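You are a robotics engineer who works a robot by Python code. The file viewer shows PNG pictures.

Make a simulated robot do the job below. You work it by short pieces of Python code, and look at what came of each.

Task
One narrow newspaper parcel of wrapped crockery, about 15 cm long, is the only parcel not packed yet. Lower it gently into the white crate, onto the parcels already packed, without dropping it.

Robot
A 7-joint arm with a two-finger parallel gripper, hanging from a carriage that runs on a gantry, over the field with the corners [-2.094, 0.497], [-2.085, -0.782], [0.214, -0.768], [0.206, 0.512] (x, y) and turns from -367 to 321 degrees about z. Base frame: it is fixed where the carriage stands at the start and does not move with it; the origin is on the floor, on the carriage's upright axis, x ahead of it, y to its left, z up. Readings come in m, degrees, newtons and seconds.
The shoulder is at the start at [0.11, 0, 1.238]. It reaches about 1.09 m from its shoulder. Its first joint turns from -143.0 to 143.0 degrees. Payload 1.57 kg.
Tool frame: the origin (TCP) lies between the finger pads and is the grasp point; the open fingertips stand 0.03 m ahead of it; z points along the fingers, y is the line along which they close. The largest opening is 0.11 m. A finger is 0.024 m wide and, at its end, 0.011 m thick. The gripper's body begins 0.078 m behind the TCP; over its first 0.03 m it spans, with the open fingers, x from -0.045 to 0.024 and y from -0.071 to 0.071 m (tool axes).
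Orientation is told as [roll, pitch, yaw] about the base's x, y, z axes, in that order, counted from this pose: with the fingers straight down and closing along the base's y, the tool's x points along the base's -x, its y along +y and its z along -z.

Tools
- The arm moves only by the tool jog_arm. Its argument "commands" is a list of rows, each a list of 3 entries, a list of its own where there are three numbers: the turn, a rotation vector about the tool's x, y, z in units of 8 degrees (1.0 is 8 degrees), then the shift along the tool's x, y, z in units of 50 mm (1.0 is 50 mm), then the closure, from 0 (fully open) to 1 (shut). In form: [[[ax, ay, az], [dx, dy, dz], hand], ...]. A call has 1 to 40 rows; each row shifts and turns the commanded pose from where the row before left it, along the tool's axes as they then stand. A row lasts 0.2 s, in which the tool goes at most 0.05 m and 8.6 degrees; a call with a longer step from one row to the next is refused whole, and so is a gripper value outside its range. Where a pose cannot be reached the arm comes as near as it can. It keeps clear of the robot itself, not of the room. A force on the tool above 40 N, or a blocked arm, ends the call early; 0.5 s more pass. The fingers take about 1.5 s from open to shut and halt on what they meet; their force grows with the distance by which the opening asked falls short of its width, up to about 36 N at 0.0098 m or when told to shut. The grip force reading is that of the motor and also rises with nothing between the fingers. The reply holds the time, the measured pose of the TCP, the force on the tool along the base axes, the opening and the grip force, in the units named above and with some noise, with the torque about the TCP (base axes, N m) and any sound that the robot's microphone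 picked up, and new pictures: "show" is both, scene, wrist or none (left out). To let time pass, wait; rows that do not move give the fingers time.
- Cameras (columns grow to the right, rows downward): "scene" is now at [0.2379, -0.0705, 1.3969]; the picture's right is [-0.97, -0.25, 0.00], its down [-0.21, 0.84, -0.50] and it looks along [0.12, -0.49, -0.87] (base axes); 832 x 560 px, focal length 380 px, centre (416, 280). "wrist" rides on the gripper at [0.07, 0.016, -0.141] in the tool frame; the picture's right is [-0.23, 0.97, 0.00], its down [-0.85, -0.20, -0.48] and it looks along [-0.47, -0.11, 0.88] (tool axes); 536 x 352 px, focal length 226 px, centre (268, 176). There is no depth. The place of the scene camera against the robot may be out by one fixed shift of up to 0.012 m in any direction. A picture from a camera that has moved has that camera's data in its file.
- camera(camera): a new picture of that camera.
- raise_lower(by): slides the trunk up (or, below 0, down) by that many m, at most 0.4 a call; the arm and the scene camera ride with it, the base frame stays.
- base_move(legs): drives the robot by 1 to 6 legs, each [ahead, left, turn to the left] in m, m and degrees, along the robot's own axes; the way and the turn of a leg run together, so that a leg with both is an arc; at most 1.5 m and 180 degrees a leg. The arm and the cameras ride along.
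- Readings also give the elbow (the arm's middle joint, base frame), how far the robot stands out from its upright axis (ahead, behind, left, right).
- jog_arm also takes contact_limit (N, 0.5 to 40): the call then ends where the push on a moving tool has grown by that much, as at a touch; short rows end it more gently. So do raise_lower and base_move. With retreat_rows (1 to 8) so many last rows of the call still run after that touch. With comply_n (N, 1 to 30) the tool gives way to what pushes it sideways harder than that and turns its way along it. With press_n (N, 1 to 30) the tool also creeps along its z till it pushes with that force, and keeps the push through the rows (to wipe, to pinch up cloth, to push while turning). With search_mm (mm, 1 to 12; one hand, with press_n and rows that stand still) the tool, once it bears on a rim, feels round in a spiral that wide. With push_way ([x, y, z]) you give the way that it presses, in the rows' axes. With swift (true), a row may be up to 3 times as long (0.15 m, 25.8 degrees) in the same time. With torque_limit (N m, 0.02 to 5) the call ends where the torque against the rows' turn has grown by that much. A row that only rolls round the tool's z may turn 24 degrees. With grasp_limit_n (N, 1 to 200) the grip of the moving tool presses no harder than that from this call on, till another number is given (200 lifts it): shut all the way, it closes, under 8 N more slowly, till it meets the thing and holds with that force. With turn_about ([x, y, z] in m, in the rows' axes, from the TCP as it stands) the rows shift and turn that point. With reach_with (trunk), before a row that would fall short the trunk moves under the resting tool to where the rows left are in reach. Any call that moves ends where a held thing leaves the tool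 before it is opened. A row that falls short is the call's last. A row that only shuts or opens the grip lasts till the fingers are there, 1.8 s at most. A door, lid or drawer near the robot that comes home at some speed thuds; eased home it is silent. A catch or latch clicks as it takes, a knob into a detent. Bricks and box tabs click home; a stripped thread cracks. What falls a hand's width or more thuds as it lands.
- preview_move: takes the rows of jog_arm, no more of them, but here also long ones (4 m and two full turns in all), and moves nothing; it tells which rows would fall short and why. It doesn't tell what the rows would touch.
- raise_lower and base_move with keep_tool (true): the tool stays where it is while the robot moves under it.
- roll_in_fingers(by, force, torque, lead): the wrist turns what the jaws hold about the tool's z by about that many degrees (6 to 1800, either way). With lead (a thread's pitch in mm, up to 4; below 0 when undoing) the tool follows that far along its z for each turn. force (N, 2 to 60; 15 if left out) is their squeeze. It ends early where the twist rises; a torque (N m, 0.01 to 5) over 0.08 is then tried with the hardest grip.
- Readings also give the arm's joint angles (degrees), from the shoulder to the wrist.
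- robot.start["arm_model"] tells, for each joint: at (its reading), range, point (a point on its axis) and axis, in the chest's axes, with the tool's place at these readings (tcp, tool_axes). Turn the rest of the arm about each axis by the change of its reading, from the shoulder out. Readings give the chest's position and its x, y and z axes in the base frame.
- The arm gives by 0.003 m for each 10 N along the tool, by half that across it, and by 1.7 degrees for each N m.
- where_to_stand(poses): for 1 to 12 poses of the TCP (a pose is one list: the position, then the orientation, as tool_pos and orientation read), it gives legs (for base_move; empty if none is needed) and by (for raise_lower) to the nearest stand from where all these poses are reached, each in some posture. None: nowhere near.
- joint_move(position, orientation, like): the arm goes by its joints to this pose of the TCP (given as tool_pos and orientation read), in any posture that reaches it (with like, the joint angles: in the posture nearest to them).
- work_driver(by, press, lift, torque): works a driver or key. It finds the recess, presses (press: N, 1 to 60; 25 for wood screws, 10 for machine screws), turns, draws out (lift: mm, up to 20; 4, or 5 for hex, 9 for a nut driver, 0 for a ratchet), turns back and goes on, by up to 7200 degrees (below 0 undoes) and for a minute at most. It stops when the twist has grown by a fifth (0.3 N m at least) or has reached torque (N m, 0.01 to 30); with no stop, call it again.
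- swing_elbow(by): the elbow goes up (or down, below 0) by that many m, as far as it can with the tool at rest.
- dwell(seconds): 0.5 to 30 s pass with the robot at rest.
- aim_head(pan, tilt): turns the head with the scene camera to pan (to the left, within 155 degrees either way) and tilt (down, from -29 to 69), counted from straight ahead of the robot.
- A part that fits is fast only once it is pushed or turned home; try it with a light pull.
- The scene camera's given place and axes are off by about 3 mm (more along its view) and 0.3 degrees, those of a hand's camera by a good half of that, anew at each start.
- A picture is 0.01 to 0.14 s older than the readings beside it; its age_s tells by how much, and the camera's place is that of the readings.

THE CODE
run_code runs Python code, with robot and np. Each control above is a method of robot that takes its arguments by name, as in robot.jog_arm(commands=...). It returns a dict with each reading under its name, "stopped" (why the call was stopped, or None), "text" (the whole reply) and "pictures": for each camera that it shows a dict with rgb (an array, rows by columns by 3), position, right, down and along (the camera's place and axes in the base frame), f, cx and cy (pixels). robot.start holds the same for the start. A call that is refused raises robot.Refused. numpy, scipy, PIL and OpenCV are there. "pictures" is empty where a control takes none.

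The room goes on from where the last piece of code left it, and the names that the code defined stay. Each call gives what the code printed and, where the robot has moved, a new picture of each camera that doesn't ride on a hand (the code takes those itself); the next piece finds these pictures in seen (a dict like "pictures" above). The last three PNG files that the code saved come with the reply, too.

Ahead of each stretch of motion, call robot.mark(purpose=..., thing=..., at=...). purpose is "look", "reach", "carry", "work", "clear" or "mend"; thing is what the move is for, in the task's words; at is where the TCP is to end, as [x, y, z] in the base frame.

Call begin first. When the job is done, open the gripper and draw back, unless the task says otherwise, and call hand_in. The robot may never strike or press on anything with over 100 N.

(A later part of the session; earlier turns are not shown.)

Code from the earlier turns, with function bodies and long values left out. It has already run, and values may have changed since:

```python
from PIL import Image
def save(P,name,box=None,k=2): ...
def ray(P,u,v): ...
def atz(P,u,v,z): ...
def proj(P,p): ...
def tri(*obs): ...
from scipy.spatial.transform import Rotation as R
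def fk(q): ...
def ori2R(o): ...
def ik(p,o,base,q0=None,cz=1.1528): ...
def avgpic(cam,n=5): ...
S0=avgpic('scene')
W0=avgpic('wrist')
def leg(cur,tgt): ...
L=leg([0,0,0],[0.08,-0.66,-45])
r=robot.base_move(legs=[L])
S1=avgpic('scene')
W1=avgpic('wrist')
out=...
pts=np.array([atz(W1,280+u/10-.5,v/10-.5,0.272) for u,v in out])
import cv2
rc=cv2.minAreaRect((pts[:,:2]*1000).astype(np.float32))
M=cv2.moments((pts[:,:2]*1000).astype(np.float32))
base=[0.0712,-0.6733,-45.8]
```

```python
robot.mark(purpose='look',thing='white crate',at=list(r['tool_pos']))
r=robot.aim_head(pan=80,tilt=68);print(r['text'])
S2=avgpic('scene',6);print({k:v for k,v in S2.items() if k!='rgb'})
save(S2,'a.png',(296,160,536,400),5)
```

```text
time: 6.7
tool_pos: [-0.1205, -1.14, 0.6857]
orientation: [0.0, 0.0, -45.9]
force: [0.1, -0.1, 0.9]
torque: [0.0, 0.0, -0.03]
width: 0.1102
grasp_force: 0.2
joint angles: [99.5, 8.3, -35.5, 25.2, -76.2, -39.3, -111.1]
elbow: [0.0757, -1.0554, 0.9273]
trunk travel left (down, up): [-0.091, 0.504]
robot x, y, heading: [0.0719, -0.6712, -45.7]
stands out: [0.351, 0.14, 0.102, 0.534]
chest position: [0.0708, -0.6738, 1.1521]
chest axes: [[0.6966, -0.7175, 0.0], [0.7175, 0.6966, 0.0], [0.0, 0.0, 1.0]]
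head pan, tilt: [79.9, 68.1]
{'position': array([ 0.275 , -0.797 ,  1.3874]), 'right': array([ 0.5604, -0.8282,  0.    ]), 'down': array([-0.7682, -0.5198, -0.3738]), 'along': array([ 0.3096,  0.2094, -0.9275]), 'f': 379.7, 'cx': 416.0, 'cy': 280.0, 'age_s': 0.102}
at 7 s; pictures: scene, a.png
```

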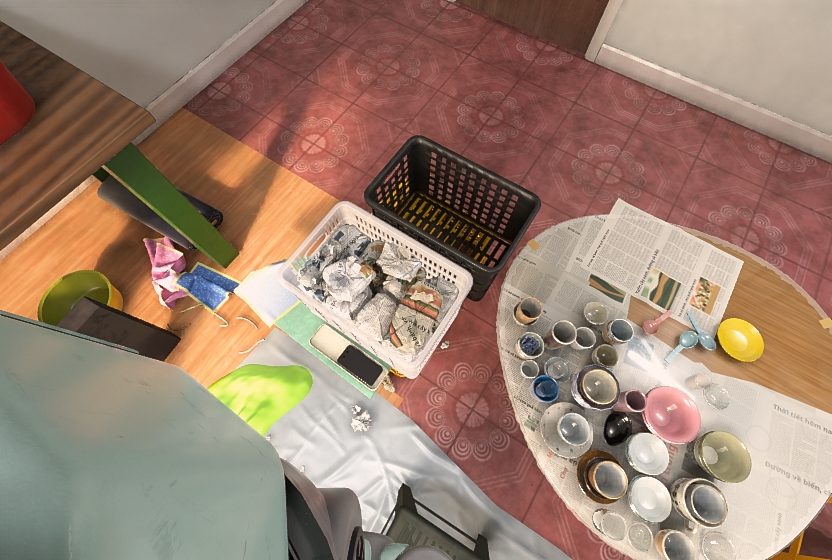

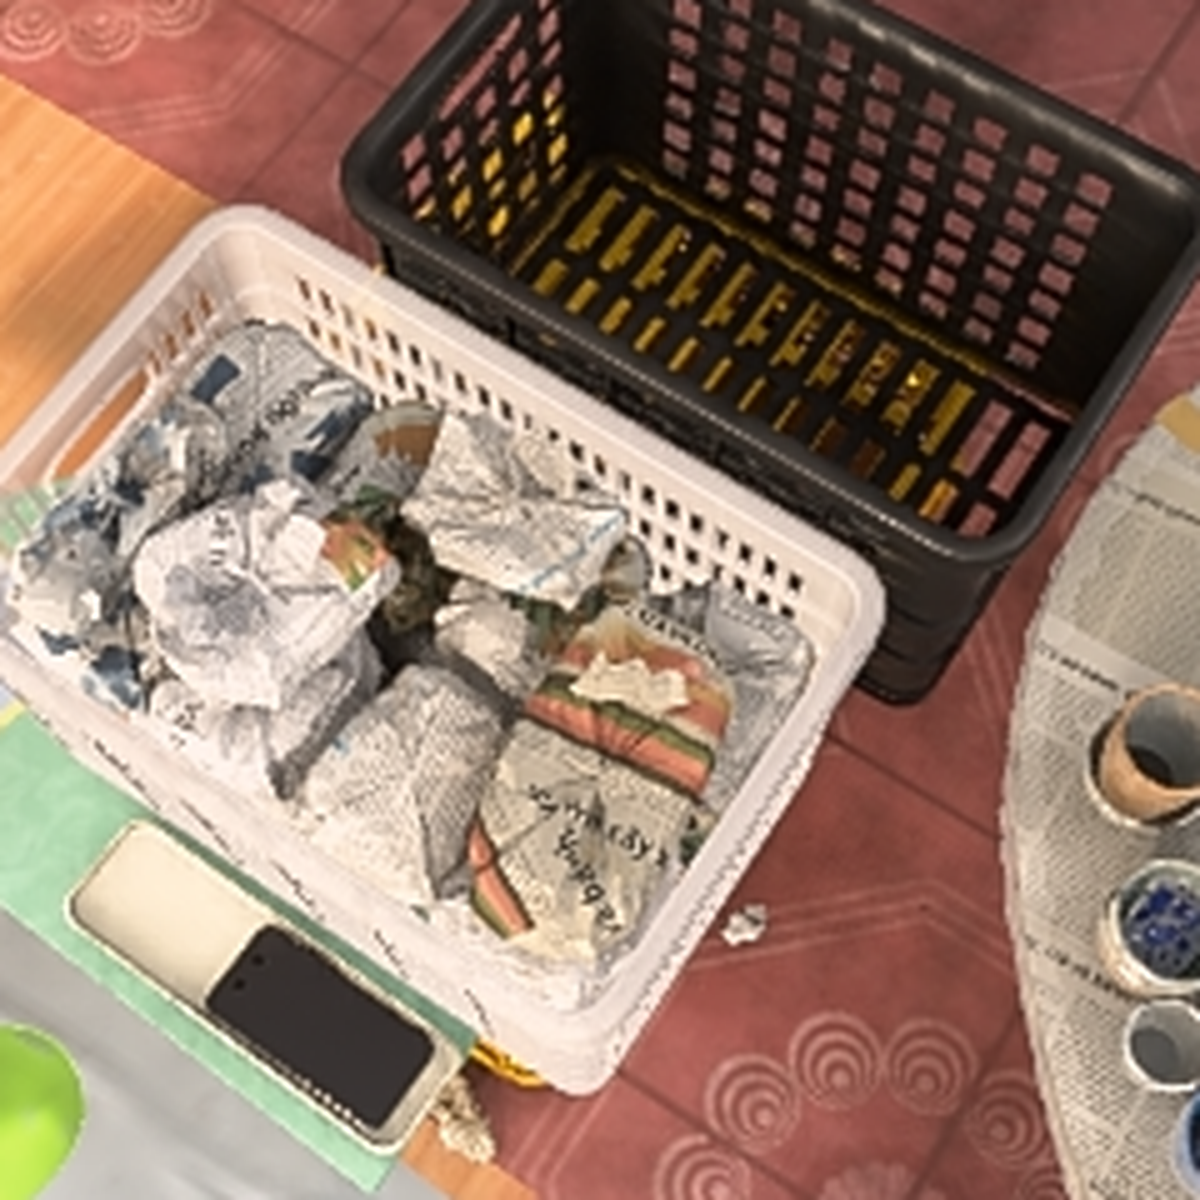

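```python
a0=lambda u,v:(S0,255+u/6-.5,215+v/6-.5)
a2=lambda u,v:(S2,296+u/5-.5,160+v/5-.5)
for n,p,q in [('c1',(100,890),(235,215)),('c2',(465,85),(875,595)),('c3',(972,185),(585,1085)),('orange',(530,575),(355,545)),('corner',(527,365),(570,605)),('corner2',(412,355),(625,515)),('blue',(743,572),(343,748)),('navy',(318,886),(215,378)),('white',(612,280),(630,682)),('brown',(352,620),(408,440)),('stripe',(885,300),(525,930))]:
    print(n,tri(a0(*p),a2(*q)))
print('cup top',tri((S0,342.5,193),(S2,530,306)), 'blue cup',tri((S0,397,179),(S2,546,388)),'yellow',tri((S0,326,104),(S2,740,339)))
from scipy import ndimage as ndi
def ortho(P,X,Y,Z):
    q=np.stack([X,Y,Z+0*X],-1)-P['position'];z=q@P['along']
    u=P['cx']+P['f']*(q@P['right'])/z;v=P['cy']+P['f']*(q@P['down'])/z
    return cv2.remap(np.asarray(P['rgb']).astype(np.float32),(u-.5).astype(np.float32),(v-.5).astype(np.float32),cv2.INTER_CUBIC)
xs=np.arange(0.36,0.80,0.002);ys=np.arange(-0.24,-0.86,-0.002);X,Y=np.meshgrid(xs,ys)
im=np.hstack([ortho(S0,X,Y,0.28),ortho(S2,X,Y,0.28)])
Image.fromarray(np.clip(im,0,255).astype(np.uint8)).resize((im.shape[1]*3,im.shape[0]*3),Image.LANCZOS).save('a.png')
```

```text
c1 (array([ 0.6704, -0.2728,  0.4502]), [array([0.5, 0.1]), array([ 0.2, -0.4])])
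c2 (array([ 0.6657, -0.705 ,  0.4668]), [array([-0., -0.]), array([0., 0.])])
c3 (array([ 0.388 , -0.7181,  0.4529]), [array([4.2, 0.8]), array([ 2.7, -4.9])])
orange (array([ 0.5418, -0.457 ,  0.4529]), [array([0.6, 0.2]), array([ 0.4, -0.6])])
corner (array([ 0.5841, -0.5689,  0.4398]), [array([1.2, 0.4]), array([ 0.7, -1.2])])
corner2 (array([ 0.6446, -0.5629,  0.4352]), [array([0.5, 0.2]), array([ 0.3, -0.5])])
blue (array([ 0.4579, -0.505 ,  0.4014]), [array([1.1, 0.3]), array([ 0.7, -1. ])])
navy (array([ 0.5955, -0.3078,  0.4063]), [array([0.9, 0.3]), array([ 0.5, -0.8])])
white (array([ 0.5602, -0.6219,  0.4475]), [array([0.2, 0.1]), array([ 0.2, -0.2])])
brown (array([ 0.6241, -0.429 ,  0.4165]), [array([1.4, 0.5]), array([ 0.7, -1.3])])
stripe (array([ 0.4256, -0.6498,  0.4379]), [array([0.9, 0.2]), array([ 0.6, -1. ])])
cup top (array([ 0.6961, -0.8712,  0.4427]), [array([-0.1, -0.1]), array([-0.1,  0.1])]) blue cup (array([ 0.5438, -1.0064,  0.4121]), [array([0.5, 0.2]), array([ 0.4, -0.6])]) yellow (array([ 0.9711, -1.397 ,  0.3657]), [array([0.6, 0.3]), array([ 0.6, -0.8])])
at 7 s; pictures: a.png
```

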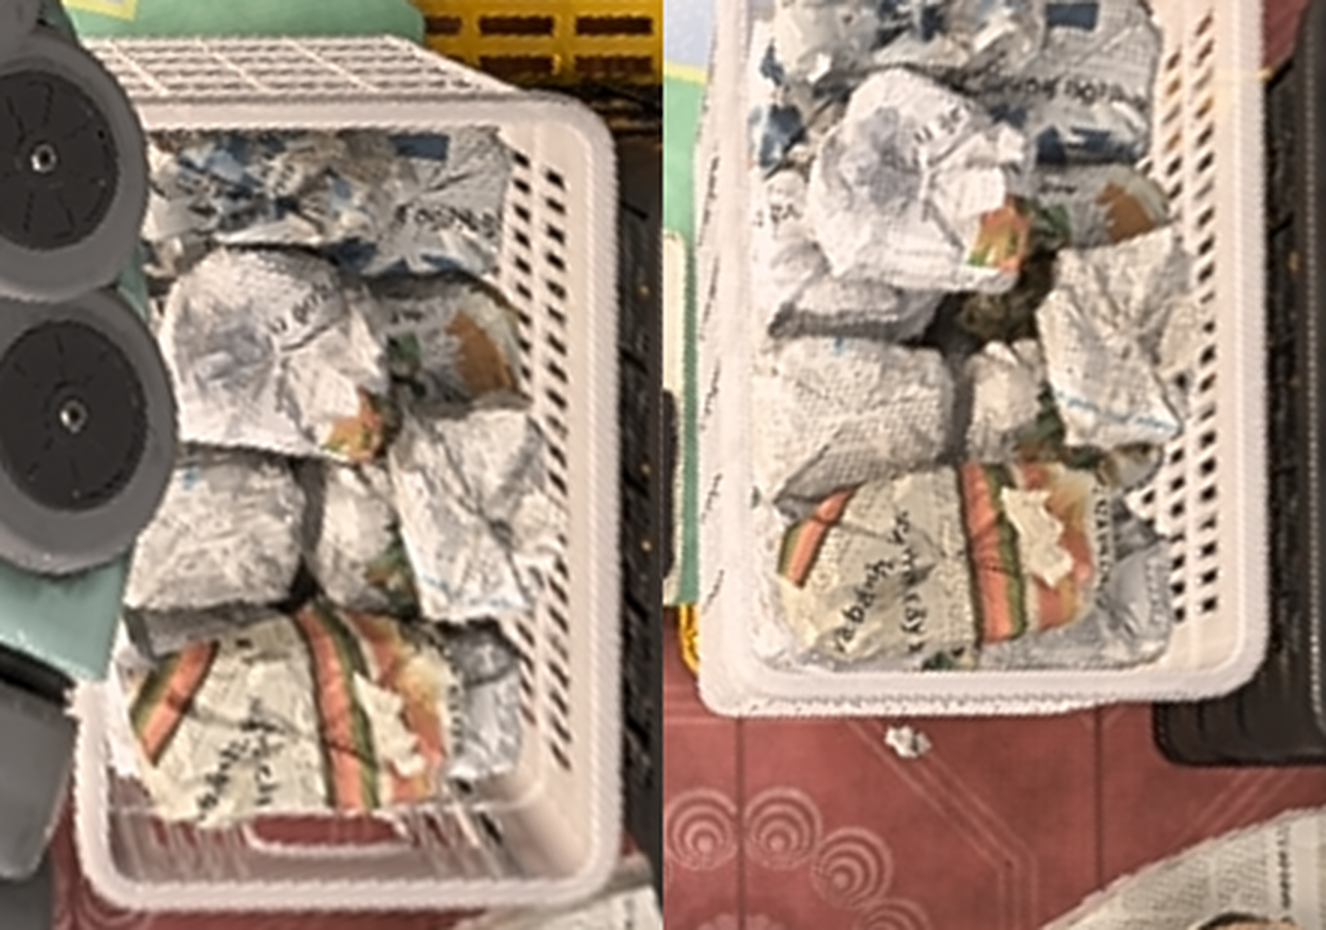

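```python
xs=np.arange(0.35,0.71,0.002);ys=np.arange(-0.24,-0.75,-0.002);X,Y=np.meshgrid(xs,ys)
S0c=dict(S0);S0c['position']=S0['position']+[0.003,0,0]
def sweep(Pa,Pb,zs,sig=3.0):
    C=[]
    for z in zs:
        A=ortho(Pa,X,Y,z);B=ortho(Pb,X,Y,z)
        g=lambda I:cv2.GaussianBlur(I,(0,0),sig)
        ma,mb=g(A),g(B)
        cov=(g(A*B)-ma*mb).sum(-1);va=(g(A*A)-ma*ma).sum(-1);vb=(g(B*B)-mb*mb).sum(-1)
        C.append(cov/np.sqrt((va+30)*(vb+30))-np.abs(ma-mb).mean(-1)/100)
    return np.array(C)
zs=np.arange(0.32,0.51,0.002)
for dx in (-0.006,-0.004,-0.003,-0.002,0,0.002,0.004):
    S0c['position']=S0['position']+[dx,0,0];C=sweep(S0c,S2,zs);print(dx,C.max(0)[40:215,40:145].mean())
```

```text
-0.006 0.47302562
-0.004 0.51712406
-0.003 0.49939656
-0.002 0.46496797
0 0.39819944
0.002 0.3551836
0.004 0.32139558
at 7 s; pictures: none, as the robot has not moved
```

```python
S0c['position']=S0['position']+[-0.004,0,0];C=sweep(S0c,S2,zs,2.0)
def sgm(cost,p1=0.06,p2=1.2):
    D=cost.shape[0];pen=np.minimum(np.abs(np.arange(D)[:,None]-np.arange(D)[None])*p1,p2).astype(np.float32)
    tot=np.zeros_like(cost)
    for ax in (1,2):
        for fl in (False,True):
            c=np.moveaxis(cost,ax,0)
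            if fl:c=c[::-1]
            L=np.empty_like(c);L[0]=c[0]
            for i in range(1,len(c)):
                pr=L[i-1]-L[i-1].min(0);L[i]=c[i]+(pr[None]+pen[:,:,None]).min(1)
            if fl:L=L[::-1]
            tot+=np.moveaxis(L,0,ax)
    return tot
H=zs[sgm((1-C).astype(np.float32),0.1,2.5).argmin(0)]
H=ndi.median_filter(H,5)
O=np.clip(ortho(S2,X,Y,H),0,255).astype(np.uint8)
col=cv2.applyColorMap(np.clip((H-0.35)/0.13*255,0,255).astype(np.uint8),cv2.COLORMAP_TURBO)[...,::-1]
def grid(I,k=4):
    I=cv2.resize(np.ascontiguousarray(I),None,fx=k,fy=k,interpolation=cv2.INTER_CUBIC)
    for x in np.arange(0.4,0.71,0.05):
        u=int((x-xs[0])/0.002*k);cv2.line(I,(u,0),(u,I.shape[0]),(0,0,0),1);cv2.putText(I,'%.2f'%x,(u+2,14),0,0.5,(0,0,255),1)
    for y in np.arange(-0.3,-0.75,-0.05):
        v=int((ys[0]-y)/0.002*k);cv2.line(I,(0,v),(I.shape[1],v),(0,0,0),1);cv2.putText(I,'%.2f'%y,(2,v-2),0,0.5,(0,0,255),1)
    return I
Image.fromarray(np.hstack([grid(O),grid(col)])).save('a.png')
print('      ',' '.join('%3d'%round(x*100) for x in xs[15:170:5]))
for j in range(10,245,5): print('%.2f'%ys[j],' ',' '.join('%3d'%round(h*1000) for h in H[j,15:170:5]))
```

```text
38  39  40  41  42  43  44  45  46  47  48  49  50  51  52  53  54  55  56  57  58  59  60  61  62  63  64  65  66  67  68
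-0.26   358 506 504 504 476 492 492 480 492 492 428 392 394 394 406 408 396 406 394 416 418 416 426 440 448 454 456 456 456 454 450
-0.27   320 320 508 504 474 466 462 462 462 462 462 462 462 462 462 462 462 462 462 462 462 462 462 462 464 462 462 462 460 460 460
-0.28   328 320 508 504 500 460 460 462 462 462 462 462 462 462 462 462 462 462 462 462 462 462 460 460 472 474 474 474 462 462 460
-0.29   330 334 440 442 502 416 414 414 416 418 416 436 438 440 440 440 440 440 412 412 414 414 416 414 414 400 414 476 462 462 460
-0.30   354 450 456 454 458 458 398 412 410 404 400 400 388 394 400 388 386 356 366 400 398 398 400 400 398 400 398 486 482 462 450
-0.31   336 448 462 466 464 438 436 436 438 410 406 376 344 344 342 340 340 348 354 340 398 400 400 400 398 398 392 498 484 468 450
-0.32   352 464 464 484 490 444 438 328 440 440 438 438 444 444 444 438 340 436 440 452 414 400 400 398 396 398 396 508 488 468 450
-0.33   364 508 492 496 482 446 444 370 388 440 438 438 444 444 446 446 456 454 454 454 424 396 400 400 396 398 394 508 486 468 450
-0.34   506 506 496 502 482 444 442 410 438 438 440 440 438 436 436 446 446 446 452 440 396 396 396 396 394 394 392 508 486 468 450
-0.35   506 506 504 506 424 442 440 432 434 438 438 438 436 436 436 438 442 442 500 492 396 396 394 394 394 392 390 508 488 468 450
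-0.36   506 506 462 434 422 400 438 436 432 438 440 438 436 434 434 422 422 422 422 436 398 396 396 396 396 396 392 508 488 468 450
-0.37   404 432 458 434 402 396 428 422 426 440 442 448 446 440 434 424 428 428 404 402 400 396 396 396 396 396 394 508 486 468 450
-0.38   432 430 432 482 416 390 426 420 422 440 444 444 444 444 450 450 428 428 454 400 398 396 396 396 396 396 396 508 488 468 454
-0.39   408 408 408 450 422 420 426 426 434 434 444 444 444 444 450 446 440 438 490 482 398 398 398 392 392 396 398 508 484 470 456
-0.40   392 390 398 472 470 426 428 428 404 434 438 444 444 446 448 448 448 454 454 454 398 396 398 398 396 394 500 508 488 470 456
-0.41   344 342 494 498 472 434 414 426 406 428 434 438 444 446 448 448 458 452 444 456 396 396 396 398 398 398 500 508 488 470 456
-0.42   322 324 488 508 508 440 426 450 450 452 432 440 440 444 446 458 462 464 468 470 398 396 396 398 400 400 484 508 488 470 456
-0.43   320 320 488 498 508 494 448 448 448 446 444 440 438 440 444 458 456 450 476 488 400 396 396 402 402 406 484 504 484 468 456
-0.44   320 334 508 508 508 500 496 444 446 444 444 442 438 440 452 458 452 450 448 426 416 406 406 418 420 420 458 508 490 468 456
-0.45   334 336 508 508 508 508 410 444 446 446 448 446 448 448 452 456 456 450 444 426 422 422 430 430 432 438 440 508 488 470 460
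-0.46   368 496 508 508 508 508 426 426 438 442 446 448 448 448 446 450 450 448 434 428 434 432 434 432 432 440 484 508 488 470 460
-0.47   382 496 508 508 508 502 500 426 428 428 434 434 434 436 440 442 446 444 432 426 442 440 438 438 442 446 502 508 488 470 460
-0.48   508 500 500 508 508 504 492 400 400 404 422 422 422 426 426 428 428 430 412 410 438 442 440 440 446 442 498 508 488 470 458
-0.49   508 504 500 498 498 498 498 396 390 394 394 394 402 416 426 426 412 410 412 410 436 436 438 440 446 440 498 506 490 470 458
-0.50   508 504 508 504 498 496 500 402 400 398 394 392 388 390 400 396 396 396 394 398 438 438 438 438 442 442 482 502 488 470 458
-0.51   496 506 508 500 500 498 482 402 400 400 396 394 392 390 390 394 394 398 398 398 404 436 438 438 442 442 482 504 488 470 458
-0.52   508 508 508 462 444 498 508 402 400 398 398 394 394 394 388 386 390 398 400 398 402 436 434 436 442 442 484 502 488 470 462
-0.53   508 508 508 472 452 436 400 400 400 410 410 498 398 398 396 390 388 398 400 400 414 438 436 438 442 440 502 502 488 470 462
-0.54   496 496 508 460 458 430 400 400 398 398 398 404 400 400 392 388 386 398 400 400 418 438 438 438 438 440 502 502 490 472 462
-0.55   498 498 498 454 440 402 400 400 398 396 398 400 398 396 392 388 388 398 402 402 420 438 438 440 438 440 502 502 490 472 462
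-0.56   500 500 496 442 430 400 398 400 394 396 396 396 396 396 394 394 394 396 398 398 424 436 438 438 438 440 502 504 490 470 462
-0.57   500 500 466 438 416 396 396 396 394 396 396 406 408 406 398 400 406 406 396 432 430 434 434 436 436 460 502 504 492 472 464
-0.58   492 500 492 440 400 396 396 396 394 396 408 412 412 434 436 424 424 438 438 438 434 434 432 440 436 460 502 484 490 472 462
-0.59   490 498 488 440 388 390 390 392 394 432 442 444 444 436 436 436 438 440 440 440 436 436 442 446 450 458 502 484 490 472 462
-0.60   484 506 478 432 400 422 422 422 436 432 444 444 442 440 438 438 442 448 454 456 444 442 442 448 448 478 502 504 492 472 462
-0.61   492 508 468 432 424 434 436 440 440 444 444 444 438 438 438 442 444 444 460 460 446 442 440 428 422 458 502 484 490 472 462
-0.62   488 506 468 430 426 438 444 444 442 444 444 442 438 438 438 442 444 444 460 460 456 440 430 426 404 400 502 504 490 472 462
-0.63   476 414 412 426 426 442 444 446 444 444 442 440 438 438 438 440 442 444 458 458 444 440 430 410 400 398 398 504 490 472 462
-0.64   472 422 426 420 422 438 442 446 444 442 440 436 436 438 438 438 440 442 444 452 448 442 430 410 410 396 394 508 492 472 462
-0.65   472 428 428 420 434 438 442 444 444 442 436 432 434 436 436 438 440 442 444 450 450 444 430 416 410 396 388 508 492 472 462
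-0.66   470 428 374 394 434 438 444 444 442 440 430 432 434 432 434 436 440 442 444 446 446 446 442 396 396 396 394 492 490 472 462
-0.67   472 414 386 386 388 414 442 444 442 438 434 432 434 432 434 434 438 438 436 436 438 440 438 432 394 396 394 392 482 470 460
-0.68   468 414 384 386 392 440 444 444 440 440 434 432 432 432 432 426 438 432 430 432 440 442 438 428 390 392 392 392 468 464 458
-0.69   452 414 384 388 390 432 432 438 436 436 334 432 460 462 466 454 454 478 478 478 476 482 480 480 390 390 390 390 462 462 456
-0.70   452 440 460 486 468 466 464 462 464 464 462 460 458 460 462 460 460 460 460 460 460 484 484 464 478 362 360 356 462 460 456
-0.71   390 442 460 462 462 464 462 462 462 462 462 460 460 460 460 460 460 460 460 462 460 460 460 460 462 358 358 356 458 458 454
-0.72   358 424 442 448 448 340 448 448 448 448 448 448 448 448 374 374 448 448 450 450 452 456 458 458 458 458 458 458 456 454 450
at 7 s; pictures: a.png
```

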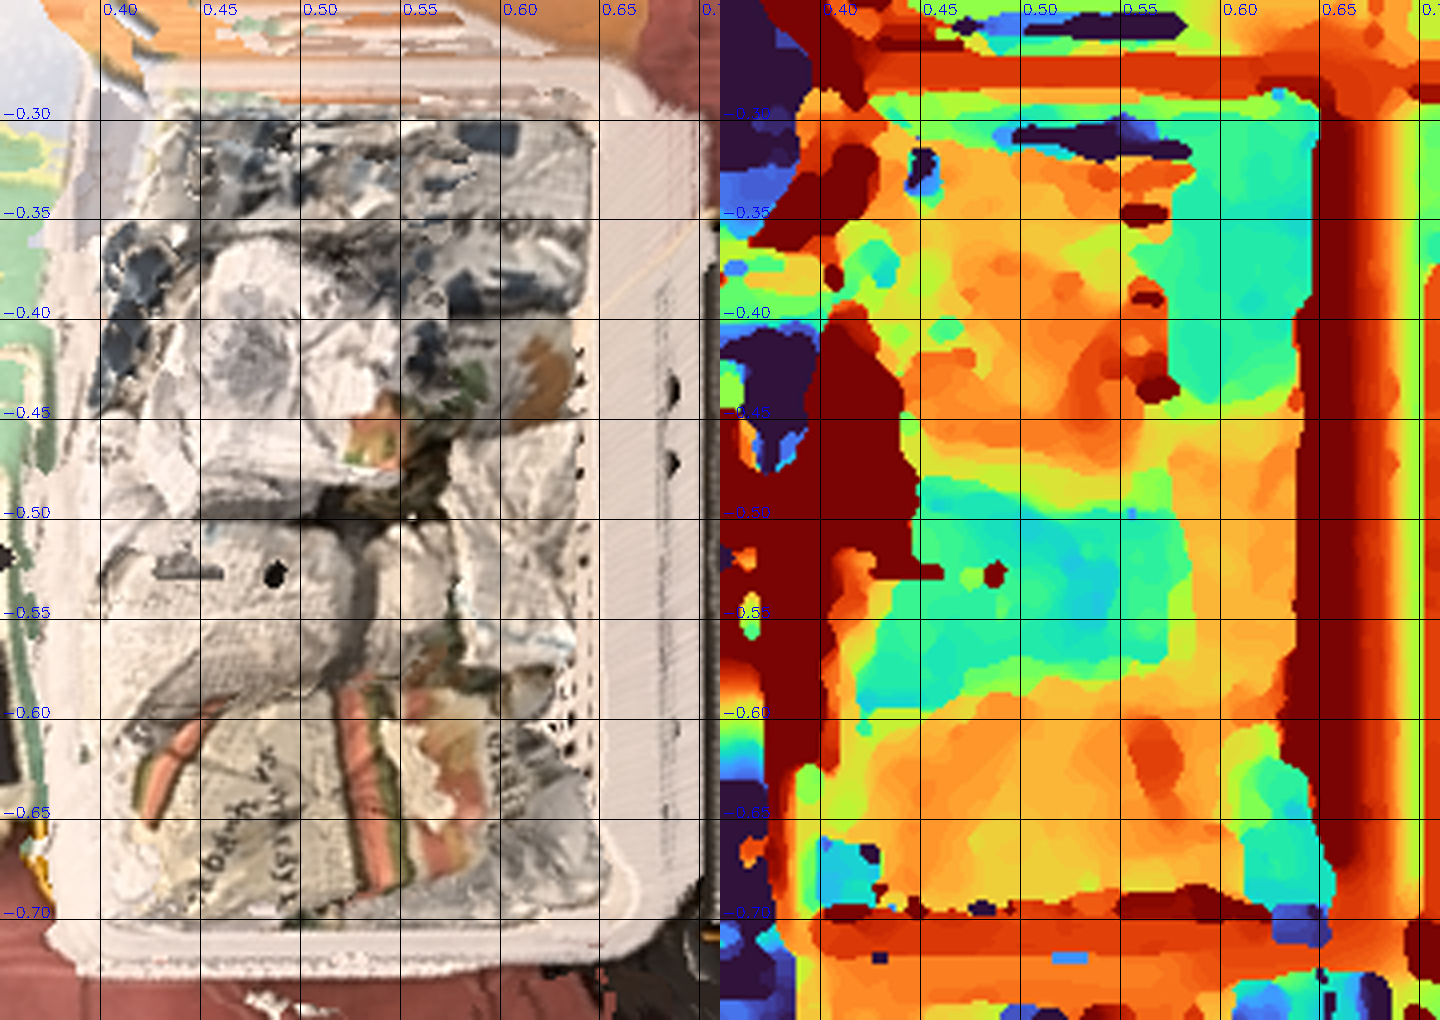

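```python
def rows_from(st,poses,hand):
    p=np.array(st['tool_pos']);Rc=ori2R(st['orientation']);rows=[]
    for i,(pn,on) in enumerate(poses):
        Rn=ori2R(on);pn=np.array(pn)
        rv=np.degrees(R.from_matrix(Rc.T@Rn).as_rotvec())/8;d=Rc.T@(pn-p)/0.05
        h=hand[i] if hasattr(hand,'__len__') else hand
        rows.append([rv.round(5).tolist(),d.round(5).tolist(),float(h)]);p=pn;Rc=Rn
    return rows
def ease(n): t=np.arange(1,n+1)/n; return t*t*(3-2*t)
def bez(ctrl,t):
    c=[np.array(x,float) for x in ctrl]
    while len(c)>1:c=[a*(1-t)+b*t for a,b in zip(c,c[1:])]
    return c[0]
robot.mark(purpose='reach',thing='narrow newspaper parcel',at=[-0.066,-1.012,0.277])
r=robot.raise_lower(by=-0.08);print(r['text'])
p0=np.array(r['tool_pos']);y0=r['orientation'][2]
poses=[(bez([p0,[-0.066,-1.012,0.48],[-0.066,-1.012,0.385]],t),[0,0,y0+(-56-y0)*t]) for t in ease(11)]
rows=rows_from(r,poses,0)
print(robot.preview_move(commands=rows)['text'])
```

```text
time: 8.2
tool_pos: [-0.1202, -1.1411, 0.6063]
orientation: [0.0, 0.0, -45.8]
force: [-0.6, 0.7, -0.7]
torque: [-0.01, 0.02, -0.02]
width: 0.1102
grasp_force: 0.0
joint angles: [99.8, 8.3, -35.8, 25.1, -76.7, -39.3, -111.1]
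elbow: [0.077, -1.0555, 0.8469]
trunk travel left (down, up): [-0.011, 0.584]
robot x, y, heading: [0.0719, -0.6713, -45.7]
stands out: [0.351, 0.14, 0.102, 0.534]
chest position: [0.0707, -0.6743, 1.0718]
chest axes: [[0.6966, -0.7175, 0.0001], [0.7175, 0.6966, 0.0], [-0.0001, 0.0001, 1.0]]
head pan, tilt: [79.9, 68.1]
every row is in reach
at 8 s; pictures: scene
```

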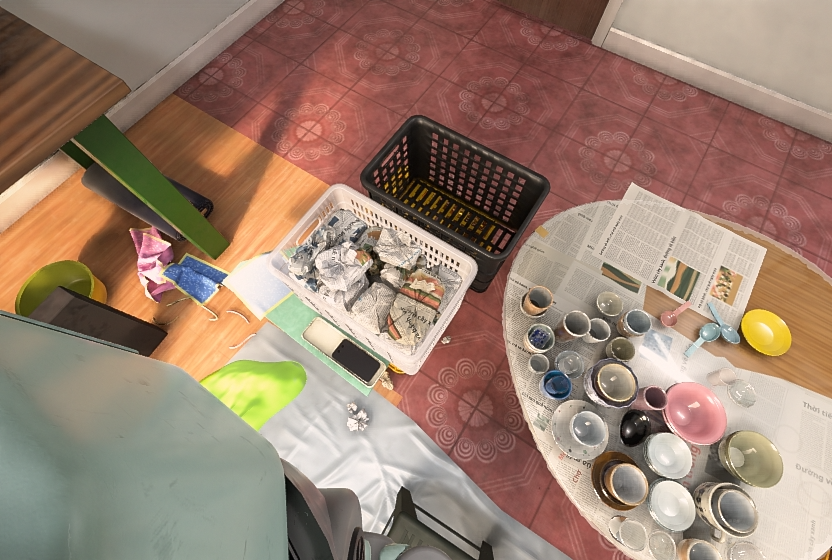

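```python
W2=avgpic('wrist');S3=avgpic('scene')
r=robot.jog_arm(commands=rows);print(r['text'])
W3=avgpic('wrist');save(W3,'b.png',None,2);save(W3,'a.png',(180,10,360,220),5);save(W2,'c.png',(270,0,380,110),8)
```

```text
time: 10.6
tool_pos: [-0.0665, -1.0125, 0.3845]
orientation: [-0.1, 0.0, -55.7]
force: [1.0, -0.4, 0.3]
torque: [0.0, -0.03, 0.01]
width: 0.1102
grasp_force: 0.1
joint angles: [106.4, -2.9, -28.6, 26.4, -56.3, -30.0, -109.5]
elbow: [0.1433, -0.9581, 0.7066]
joints allow a turn about the tool's z of: [280.0, -140.0]
trunk travel left (down, up): [-0.011, 0.584]
robot x, y, heading: [0.0719, -0.6712, -45.7]
stands out: [0.336, 0.14, 0.102, 0.405]
chest position: [0.0711, -0.6731, 1.0728]
chest axes: [[0.6966, -0.7175, 0.0], [0.7175, 0.6966, 0.0001], [-0.0001, -0.0001, 1.0]]
head pan, tilt: [79.9, 68.1]
at 11 s; pictures: scene, b.png, a.png, c.png
```

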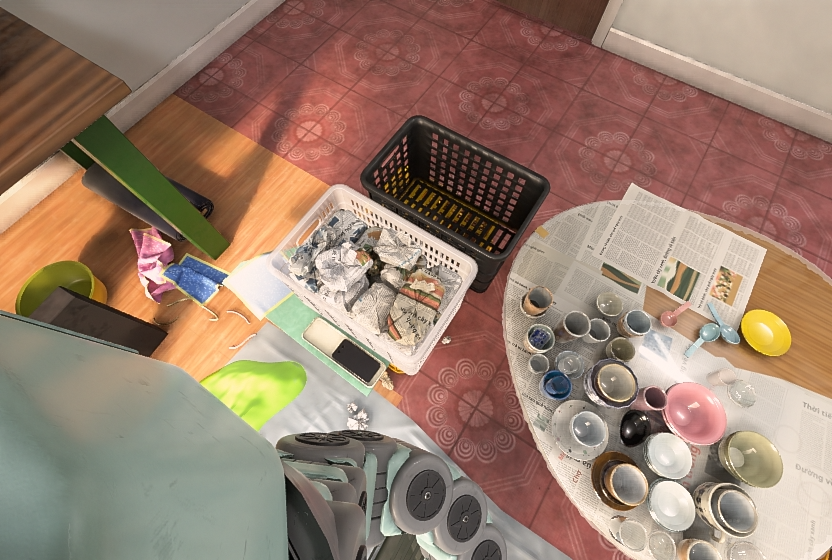

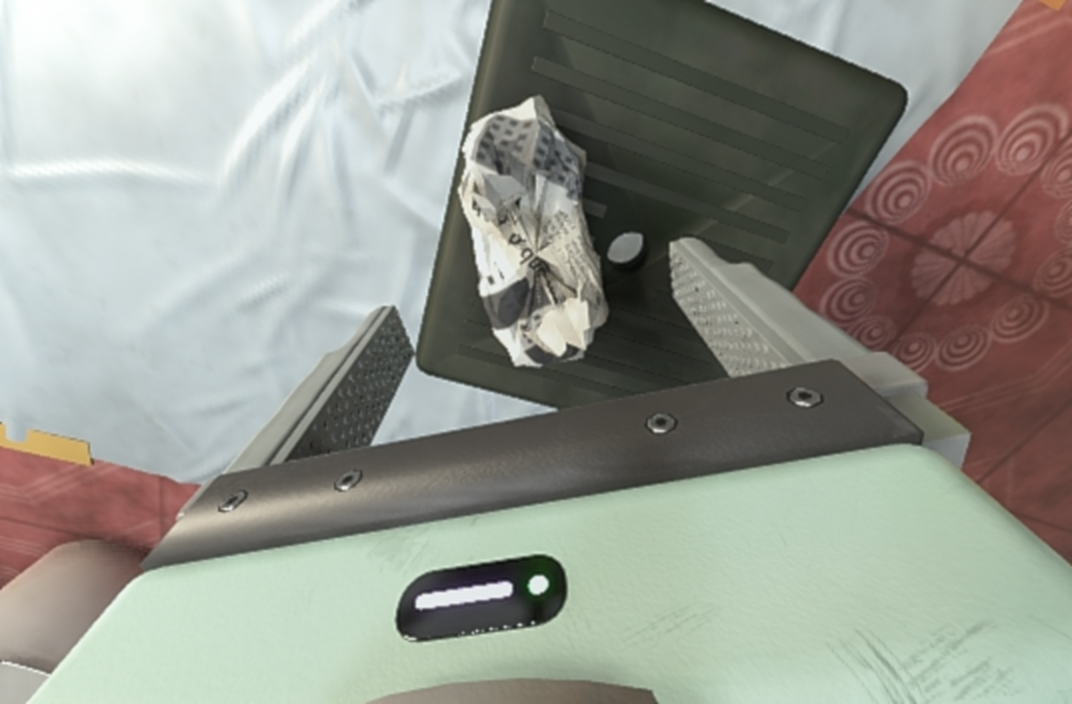

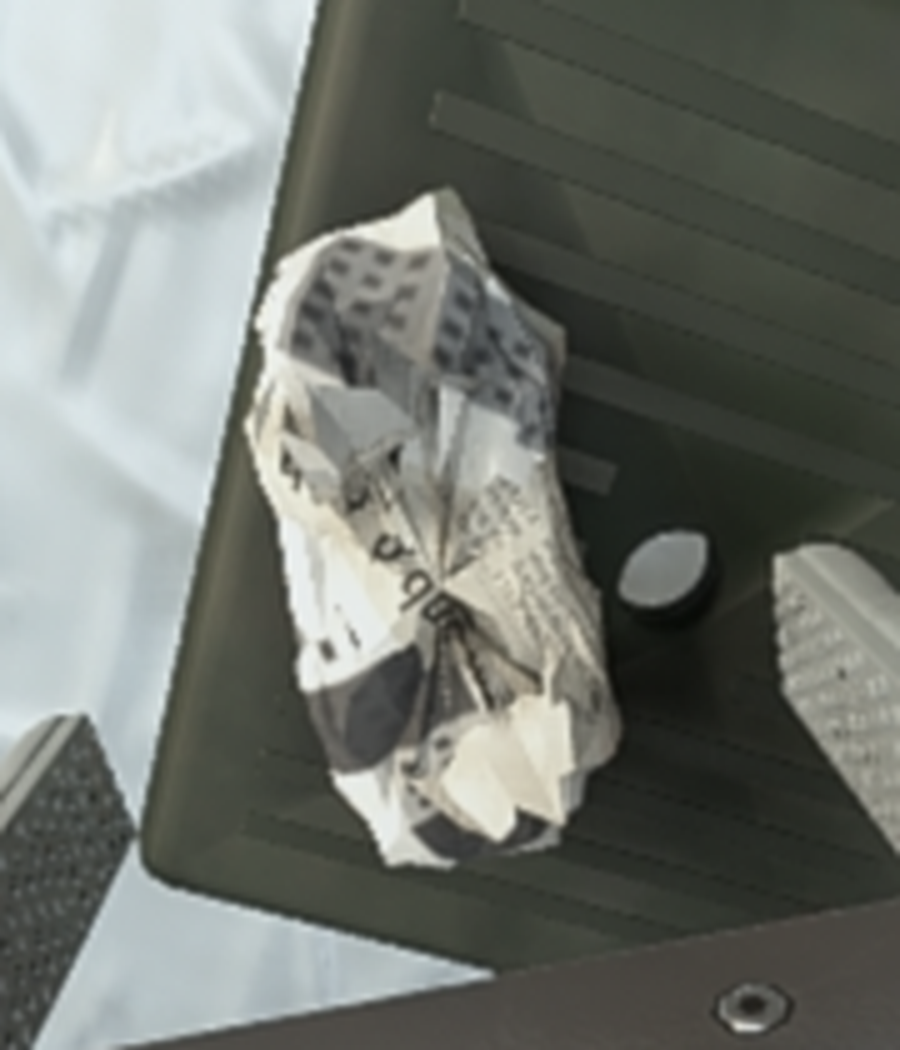

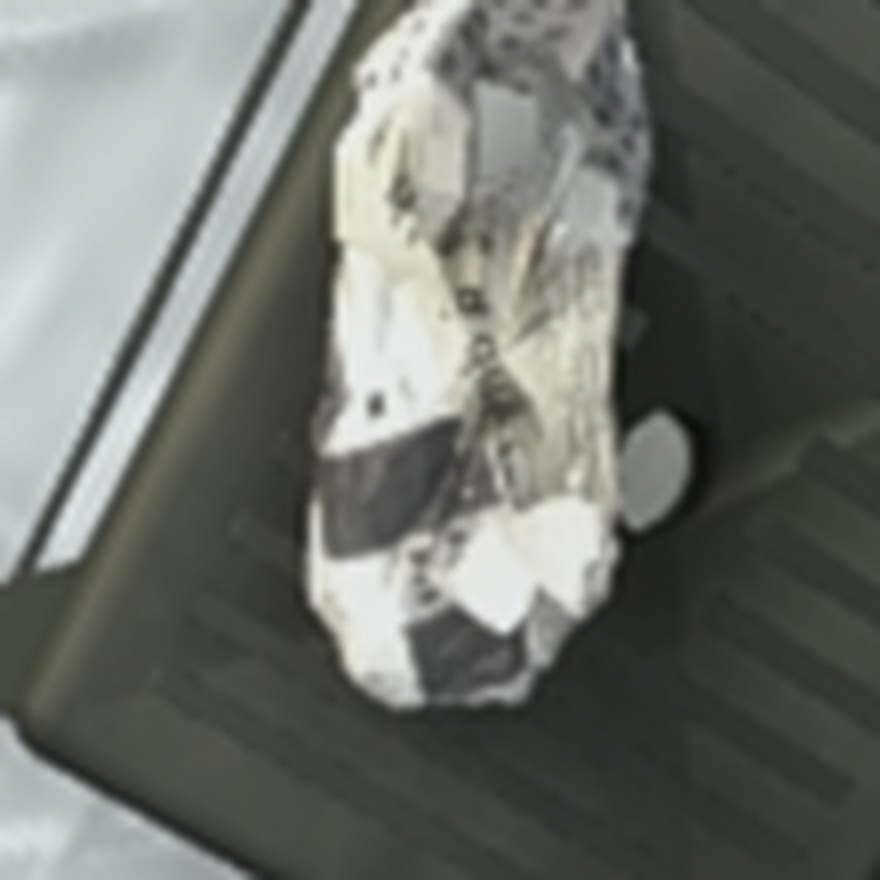

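```python
a3=lambda u,v:(W3,180+u/5,10+v/5)
c2=lambda u,v:(W2,270+u/8,v/8)
for n,p,q in [('dot',(326,650),(376,404)),('centre',(441,588),(502,353)),('a',(388,547),(468,298)),('patchcorner',(417,645),(455,417)),('tipw',(503,843),(503,633)),('hole',(668,578),(658,472)),('slot',(615,467),(647,316)),('rect',(312,388),(476,84)),('stoolc',(147,868),(20,735)),('white',(440,388),(585,167))]:
    print(n,tri(a3(*p),c2(*q)))
print('corner',tri((W3,452.5,45),(W1,417.5,26),(W0,98.5,81.5)))
out=[(445,188),(490,265),(565,330),(555,460),(600,595),(620,750),(558,845),(450,868),(388,862),(335,780),(298,680),(280,540),(247,425),(260,320),(280,262)]
for z in (0.255,0.265,0.275):
    pts=np.array([atz(*a3(u,v),z) for u,v in out])
    M=cv2.moments((pts[:,:2]*1000).astype(np.float32));print(z,cv2.minAreaRect((pts[:,:2]*1000).astype(np.float32)),M['m10']/M['m00'],M['m01']/M['m00'],np.degrees(.5*np.arctan2(2*M['mu11'],M['mu20']-M['mu02'])))
print((pts-r['tool_pos'])@ori2R(r['orientation']))
```

```text
dot (array([-0.084 , -1.0312,  0.2904]), [array([0.5, 0.4]), array([-0.2, -0.3])])
centre (array([-0.0659, -1.0093,  0.2902]), [array([0.2, 0.2]), array([-0.1, -0.1])])
a (array([-0.0791, -1.0051,  0.2909]), [array([0.4, 0.3]), array([-0.2, -0.3])])
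patchcorner (array([-0.0662, -1.0239,  0.287 ]), [array([0., 0.]), array([-0.,  0.])])
tipw (array([-0.0339, -1.0543,  0.3048]), [array([0.1, 0. ]), array([-0., -0.])])
hole (array([-0.0053, -1.001 ,  0.2341]), [array([0.5, 0.2]), array([-0.3, -0.2])])
slot (array([-0.0329, -0.979 ,  0.2464]), [array([0.4, 0.2]), array([-0.2, -0.2])])
rect (array([-0.1028, -0.9785,  0.3078]), [array([0.2, 0.2]), array([-0.1, -0.1])])
stoolc (array([-0.1104, -1.1369,  0.2332]), [array([0.7, 0.5]), array([-0.4, -0.5])])
white (array([-0.0769, -0.9734,  0.2942]), [array([3.2, 3.3]), array([-1.3, -2.5])])
corner (array([ 0.0982, -0.8637,  0.2333]), [array([0.4, 0.4]), array([-0.3, -0.5]), array([0.1, 0.3])])
0.255 ((-64.86227416992188, -1017.5123291015625), (77.87661743164062, 160.91046142578125), 32.18653869628906) -62.79127577340434 -1019.7940001456979 -58.63940004733328
0.265 ((-65.81920623779297, -1014.8006591796875), (74.99229431152344, 154.9508514404297), 32.18656921386719) -63.82492962349057 -1016.9979250482984 -58.63940493265832
0.275 ((-66.77621459960938, -1012.089111328125), (72.10794067382812, 148.99110412597656), 32.1865348815918) -64.85859108873099 -1014.2018305716326 -58.63939388801729
[[ 0.0743  0.0199  0.1095]
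 [ 0.0594  0.0256  0.1095]
 [ 0.0444  0.0379  0.1094]
 [ 0.0197  0.0313  0.1094]
 [-0.0116  0.0358  0.1094]
 [-0.0506  0.0343  0.1094]
 [-0.0732  0.0149  0.1095]
 [-0.0736 -0.0132  0.1095]
 [-0.0682 -0.0283  0.1095]
 [-0.0427 -0.0351  0.1096]
 [-0.0156 -0.0365  0.1096]
 [ 0.0168 -0.0309  0.1096]
 [ 0.0416 -0.0306  0.1096]
 [ 0.0603 -0.0218  0.1095]
 [ 0.0694 -0.0147  0.1095]]
at 11 s; pictures: none, as the robot has not moved
```

```python
G=np.array([-0.0652,-1.0135,0.283])
robot.mark(purpose='reach',thing='narrow newspaper parcel',at=G.tolist())
p0=np.array(r['tool_pos']);y0=r['orientation'][2]
poses=[(p0+(G-p0)*t,[0,0,y0+(-57.5-y0)*t]) for t in ease(7)]
rows=rows_from(r,poses,0)
pv=robot.preview_move(commands=rows)['text'];print(pv)
if 'every row' in pv:
    r=robot.jog_arm(commands=rows);print(r['text'])
    W4=avgpic('wrist',2);save(W4,'a.png',None,2)
    if r['stopped'] is None and np.linalg.norm(r['force'])<4:
        r=robot.jog_arm(commands=[[[0,0,0],[0,0,0],1]],grasp_limit_n=18);print(r['text'])
        W5=avgpic('wrist',2);save(W5,'b.png',None,2)
```

```text
every row is in reach
time: 12.5
tool_pos: [-0.0657, -1.0116, 0.2859]
orientation: [0.3, -0.1, -57.7]
force: [0.6, -0.1, -0.1]
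torque: [-0.03, -0.03, 0.01]
width: 0.1102
grasp_force: 0.0
joint angles: [121.4, -2.5, -22.5, 19.4, -46.8, -24.7, -100.5]
elbow: [0.116, -0.9395, 0.6569]
joints allow a turn about the tool's z of: [280.0, -130.0]
trunk travel left (down, up): [-0.011, 0.584]
robot x, y, heading: [0.0719, -0.6712, -45.7]
stands out: [0.324, 0.14, 0.104, 0.406]
chest position: [0.071, -0.6732, 1.0729]
chest axes: [[0.6966, -0.7175, 0.0], [0.7175, 0.6966, 0.0], [0.0, 0.0, 1.0]]
head pan, tilt: [79.9, 68.1]
time: 15.0
tool_pos: [-0.0653, -1.0113, 0.2858]
orientation: [0.3, -0.2, -57.8]
force: [0.0, 1.0, 0.3]
mean force: [0.18, -0.02, -0.01]
torque: [-0.02, 0.01, 0.0]
width: 0.0673
grasp_force: 16.6
joint angles: [121.3, -2.5, -22.5, 19.5, -46.6, -24.7, -100.5]
elbow: [0.1139, -0.9378, 0.6541]
joints allow a turn about the tool's z of: [280.0, -130.0]
trunk travel left (down, up): [-0.011, 0.584]
robot x, y, heading: [0.0719, -0.6712, -45.7]
stands out: [0.324, 0.14, 0.104, 0.397]
chest position: [0.0711, -0.6732, 1.0729]
chest axes: [[0.6966, -0.7175, 0.0], [0.7175, 0.6966, 0.0001], [-0.0001, -0.0001, 1.0]]
head pan, tilt: [79.9, 68.1]
at 15 s; pictures: scene, a.png, b.png
```

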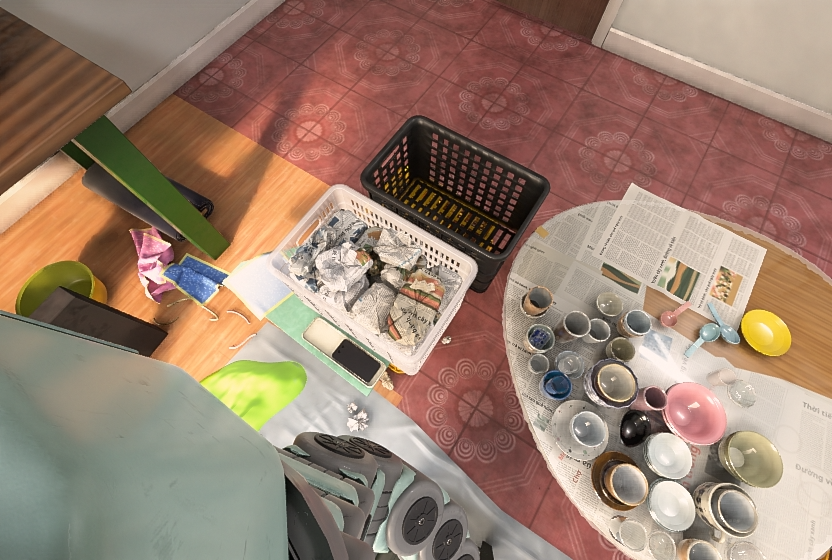

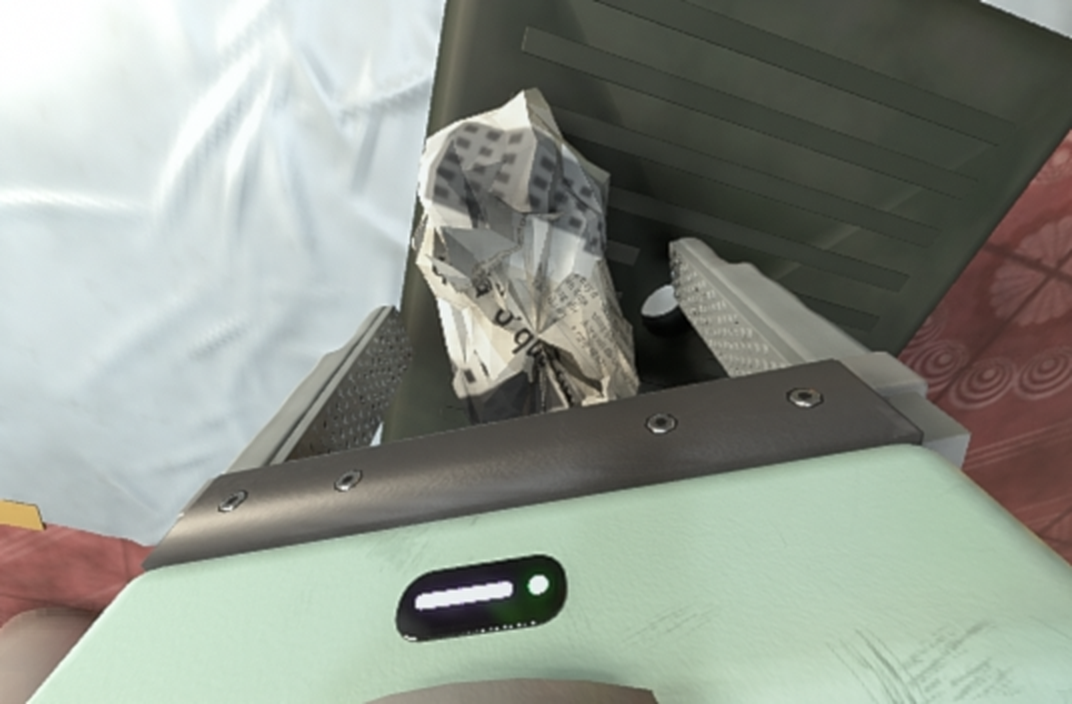

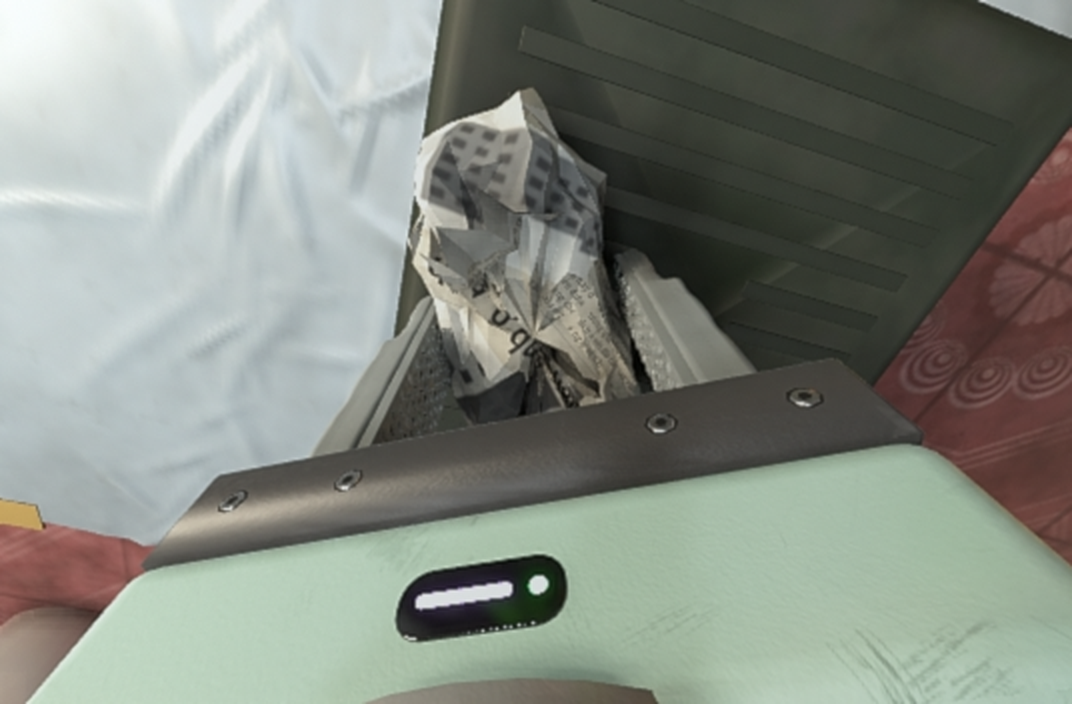

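```python
print('table edge',[atz(S2,u,v,0.35)[:2] for u,v in [(498,310),(505,385),(522,440),(550,500),(590,555)]])
T=np.array([0.487,-0.535,0.545]);yawT=3
def carry(st,dz=0,n=34):
    p0=np.array(st['tool_pos']);y0=st['orientation'][2]
    ctrl=[p0,[0.10,-1.04,0.58+dz],[0.44,-0.98,0.58+dz],[0.487,-0.68,0.58+dz],T+[0,0,dz]]
    tt=np.linspace(0,1,400);pp=np.array([bez(ctrl,t) for t in tt]);s=np.r_[0,np.cumsum(np.linalg.norm(np.diff(pp,axis=0),axis=1))]
    v=np.minimum(1,np.minimum(np.arange(1,n+1)/5,np.arange(n,0,-1)/7));f=np.cumsum(v)/v.sum()
    return [(bez(ctrl,np.interp(x*s[-1],s,tt)),[0,0,y0+(yawT-y0)*x]) for x in f]
poses=carry(r,-0.11,30)
q=np.array(r['joint angles'])
for p,o in poses[::2]:
    res=ik(p,o,base,q,cz=1.073);q=res[0];print(p+[0,0,0.11],round(o[2]),q.round(0),round(res[1],4))
ext=[(T+[0,0,-0.11-0.03*i],[0,0,yawT]) for i in range(1,5)]
print(robot.preview_move(commands=rows_from(r,poses+ext,1))['text'])
save(S3,'a.png',(310,220,450,370),8)
```

```text
table edge [array([ 0.676 , -0.8084]), array([ 0.505 , -0.9263]), array([ 0.4111, -1.0273]), array([ 0.3315, -1.1452]), array([ 0.2837, -1.2702])]
[-0.0606 -1.0121  0.4009] -57 [118.  -3. -23.  19. -48. -24. -97.] 0.0
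[-0.0354 -1.0152  0.4252] -55 [ 111.   -5.  -26.   24.  -51.  -26. -106.] 0.0
[ 0.0153 -1.0168  0.4629] -51 [  96.   -6.  -30.   29.  -55.  -29. -113.] 0.0
[ 0.0769 -1.0119  0.4964] -46 [  80.   -6.  -34.   33.  -62.  -30. -117.] 0.0
[ 0.1409 -0.9989  0.5222] -41 [  61.   -6.  -36.   36.  -66.  -31. -115.] 0.0
[ 0.2049 -0.9774  0.5416] -36 [  41.   -5.  -36.   37.  -71.  -33. -105.] 0.0015
[ 0.2665 -0.9467  0.5554] -31 [ 22.  -3. -36.  37. -76. -34. -92.] 0.003
[ 0.3235 -0.9067  0.5645] -26 [  4.  -3. -36.  37. -78. -34. -79.] 0.003
[ 0.3738 -0.8579  0.5695] -21 [-12.  -2. -36.  37. -77. -34. -68.] 0.0019
[ 0.4155 -0.8015  0.571 ] -16 [-26.  -2. -36.  37. -75. -34. -58.] 0.0
[ 0.4476 -0.7391  0.5695] -12 [-37.  -1. -36.  35. -75. -34. -45.] 0.0
[ 0.47   -0.6726  0.565 ] -7 [-44.  -1. -36.  32. -74. -33. -32.] 0.0
[ 0.4823 -0.6089  0.5581] -2 [-49.  -1. -36.  29. -73. -32. -20.] 0.0
[ 0.4863 -0.5645  0.5512] 1 [-50.  -0. -36.  26. -72. -31. -11.] 0.0
[ 0.487  -0.5399  0.5461] 3 [-51.  -0. -36.  25. -71. -31.  -6.] 0.0
every row is in reach
at 15 s; pictures: scene, a.png
```

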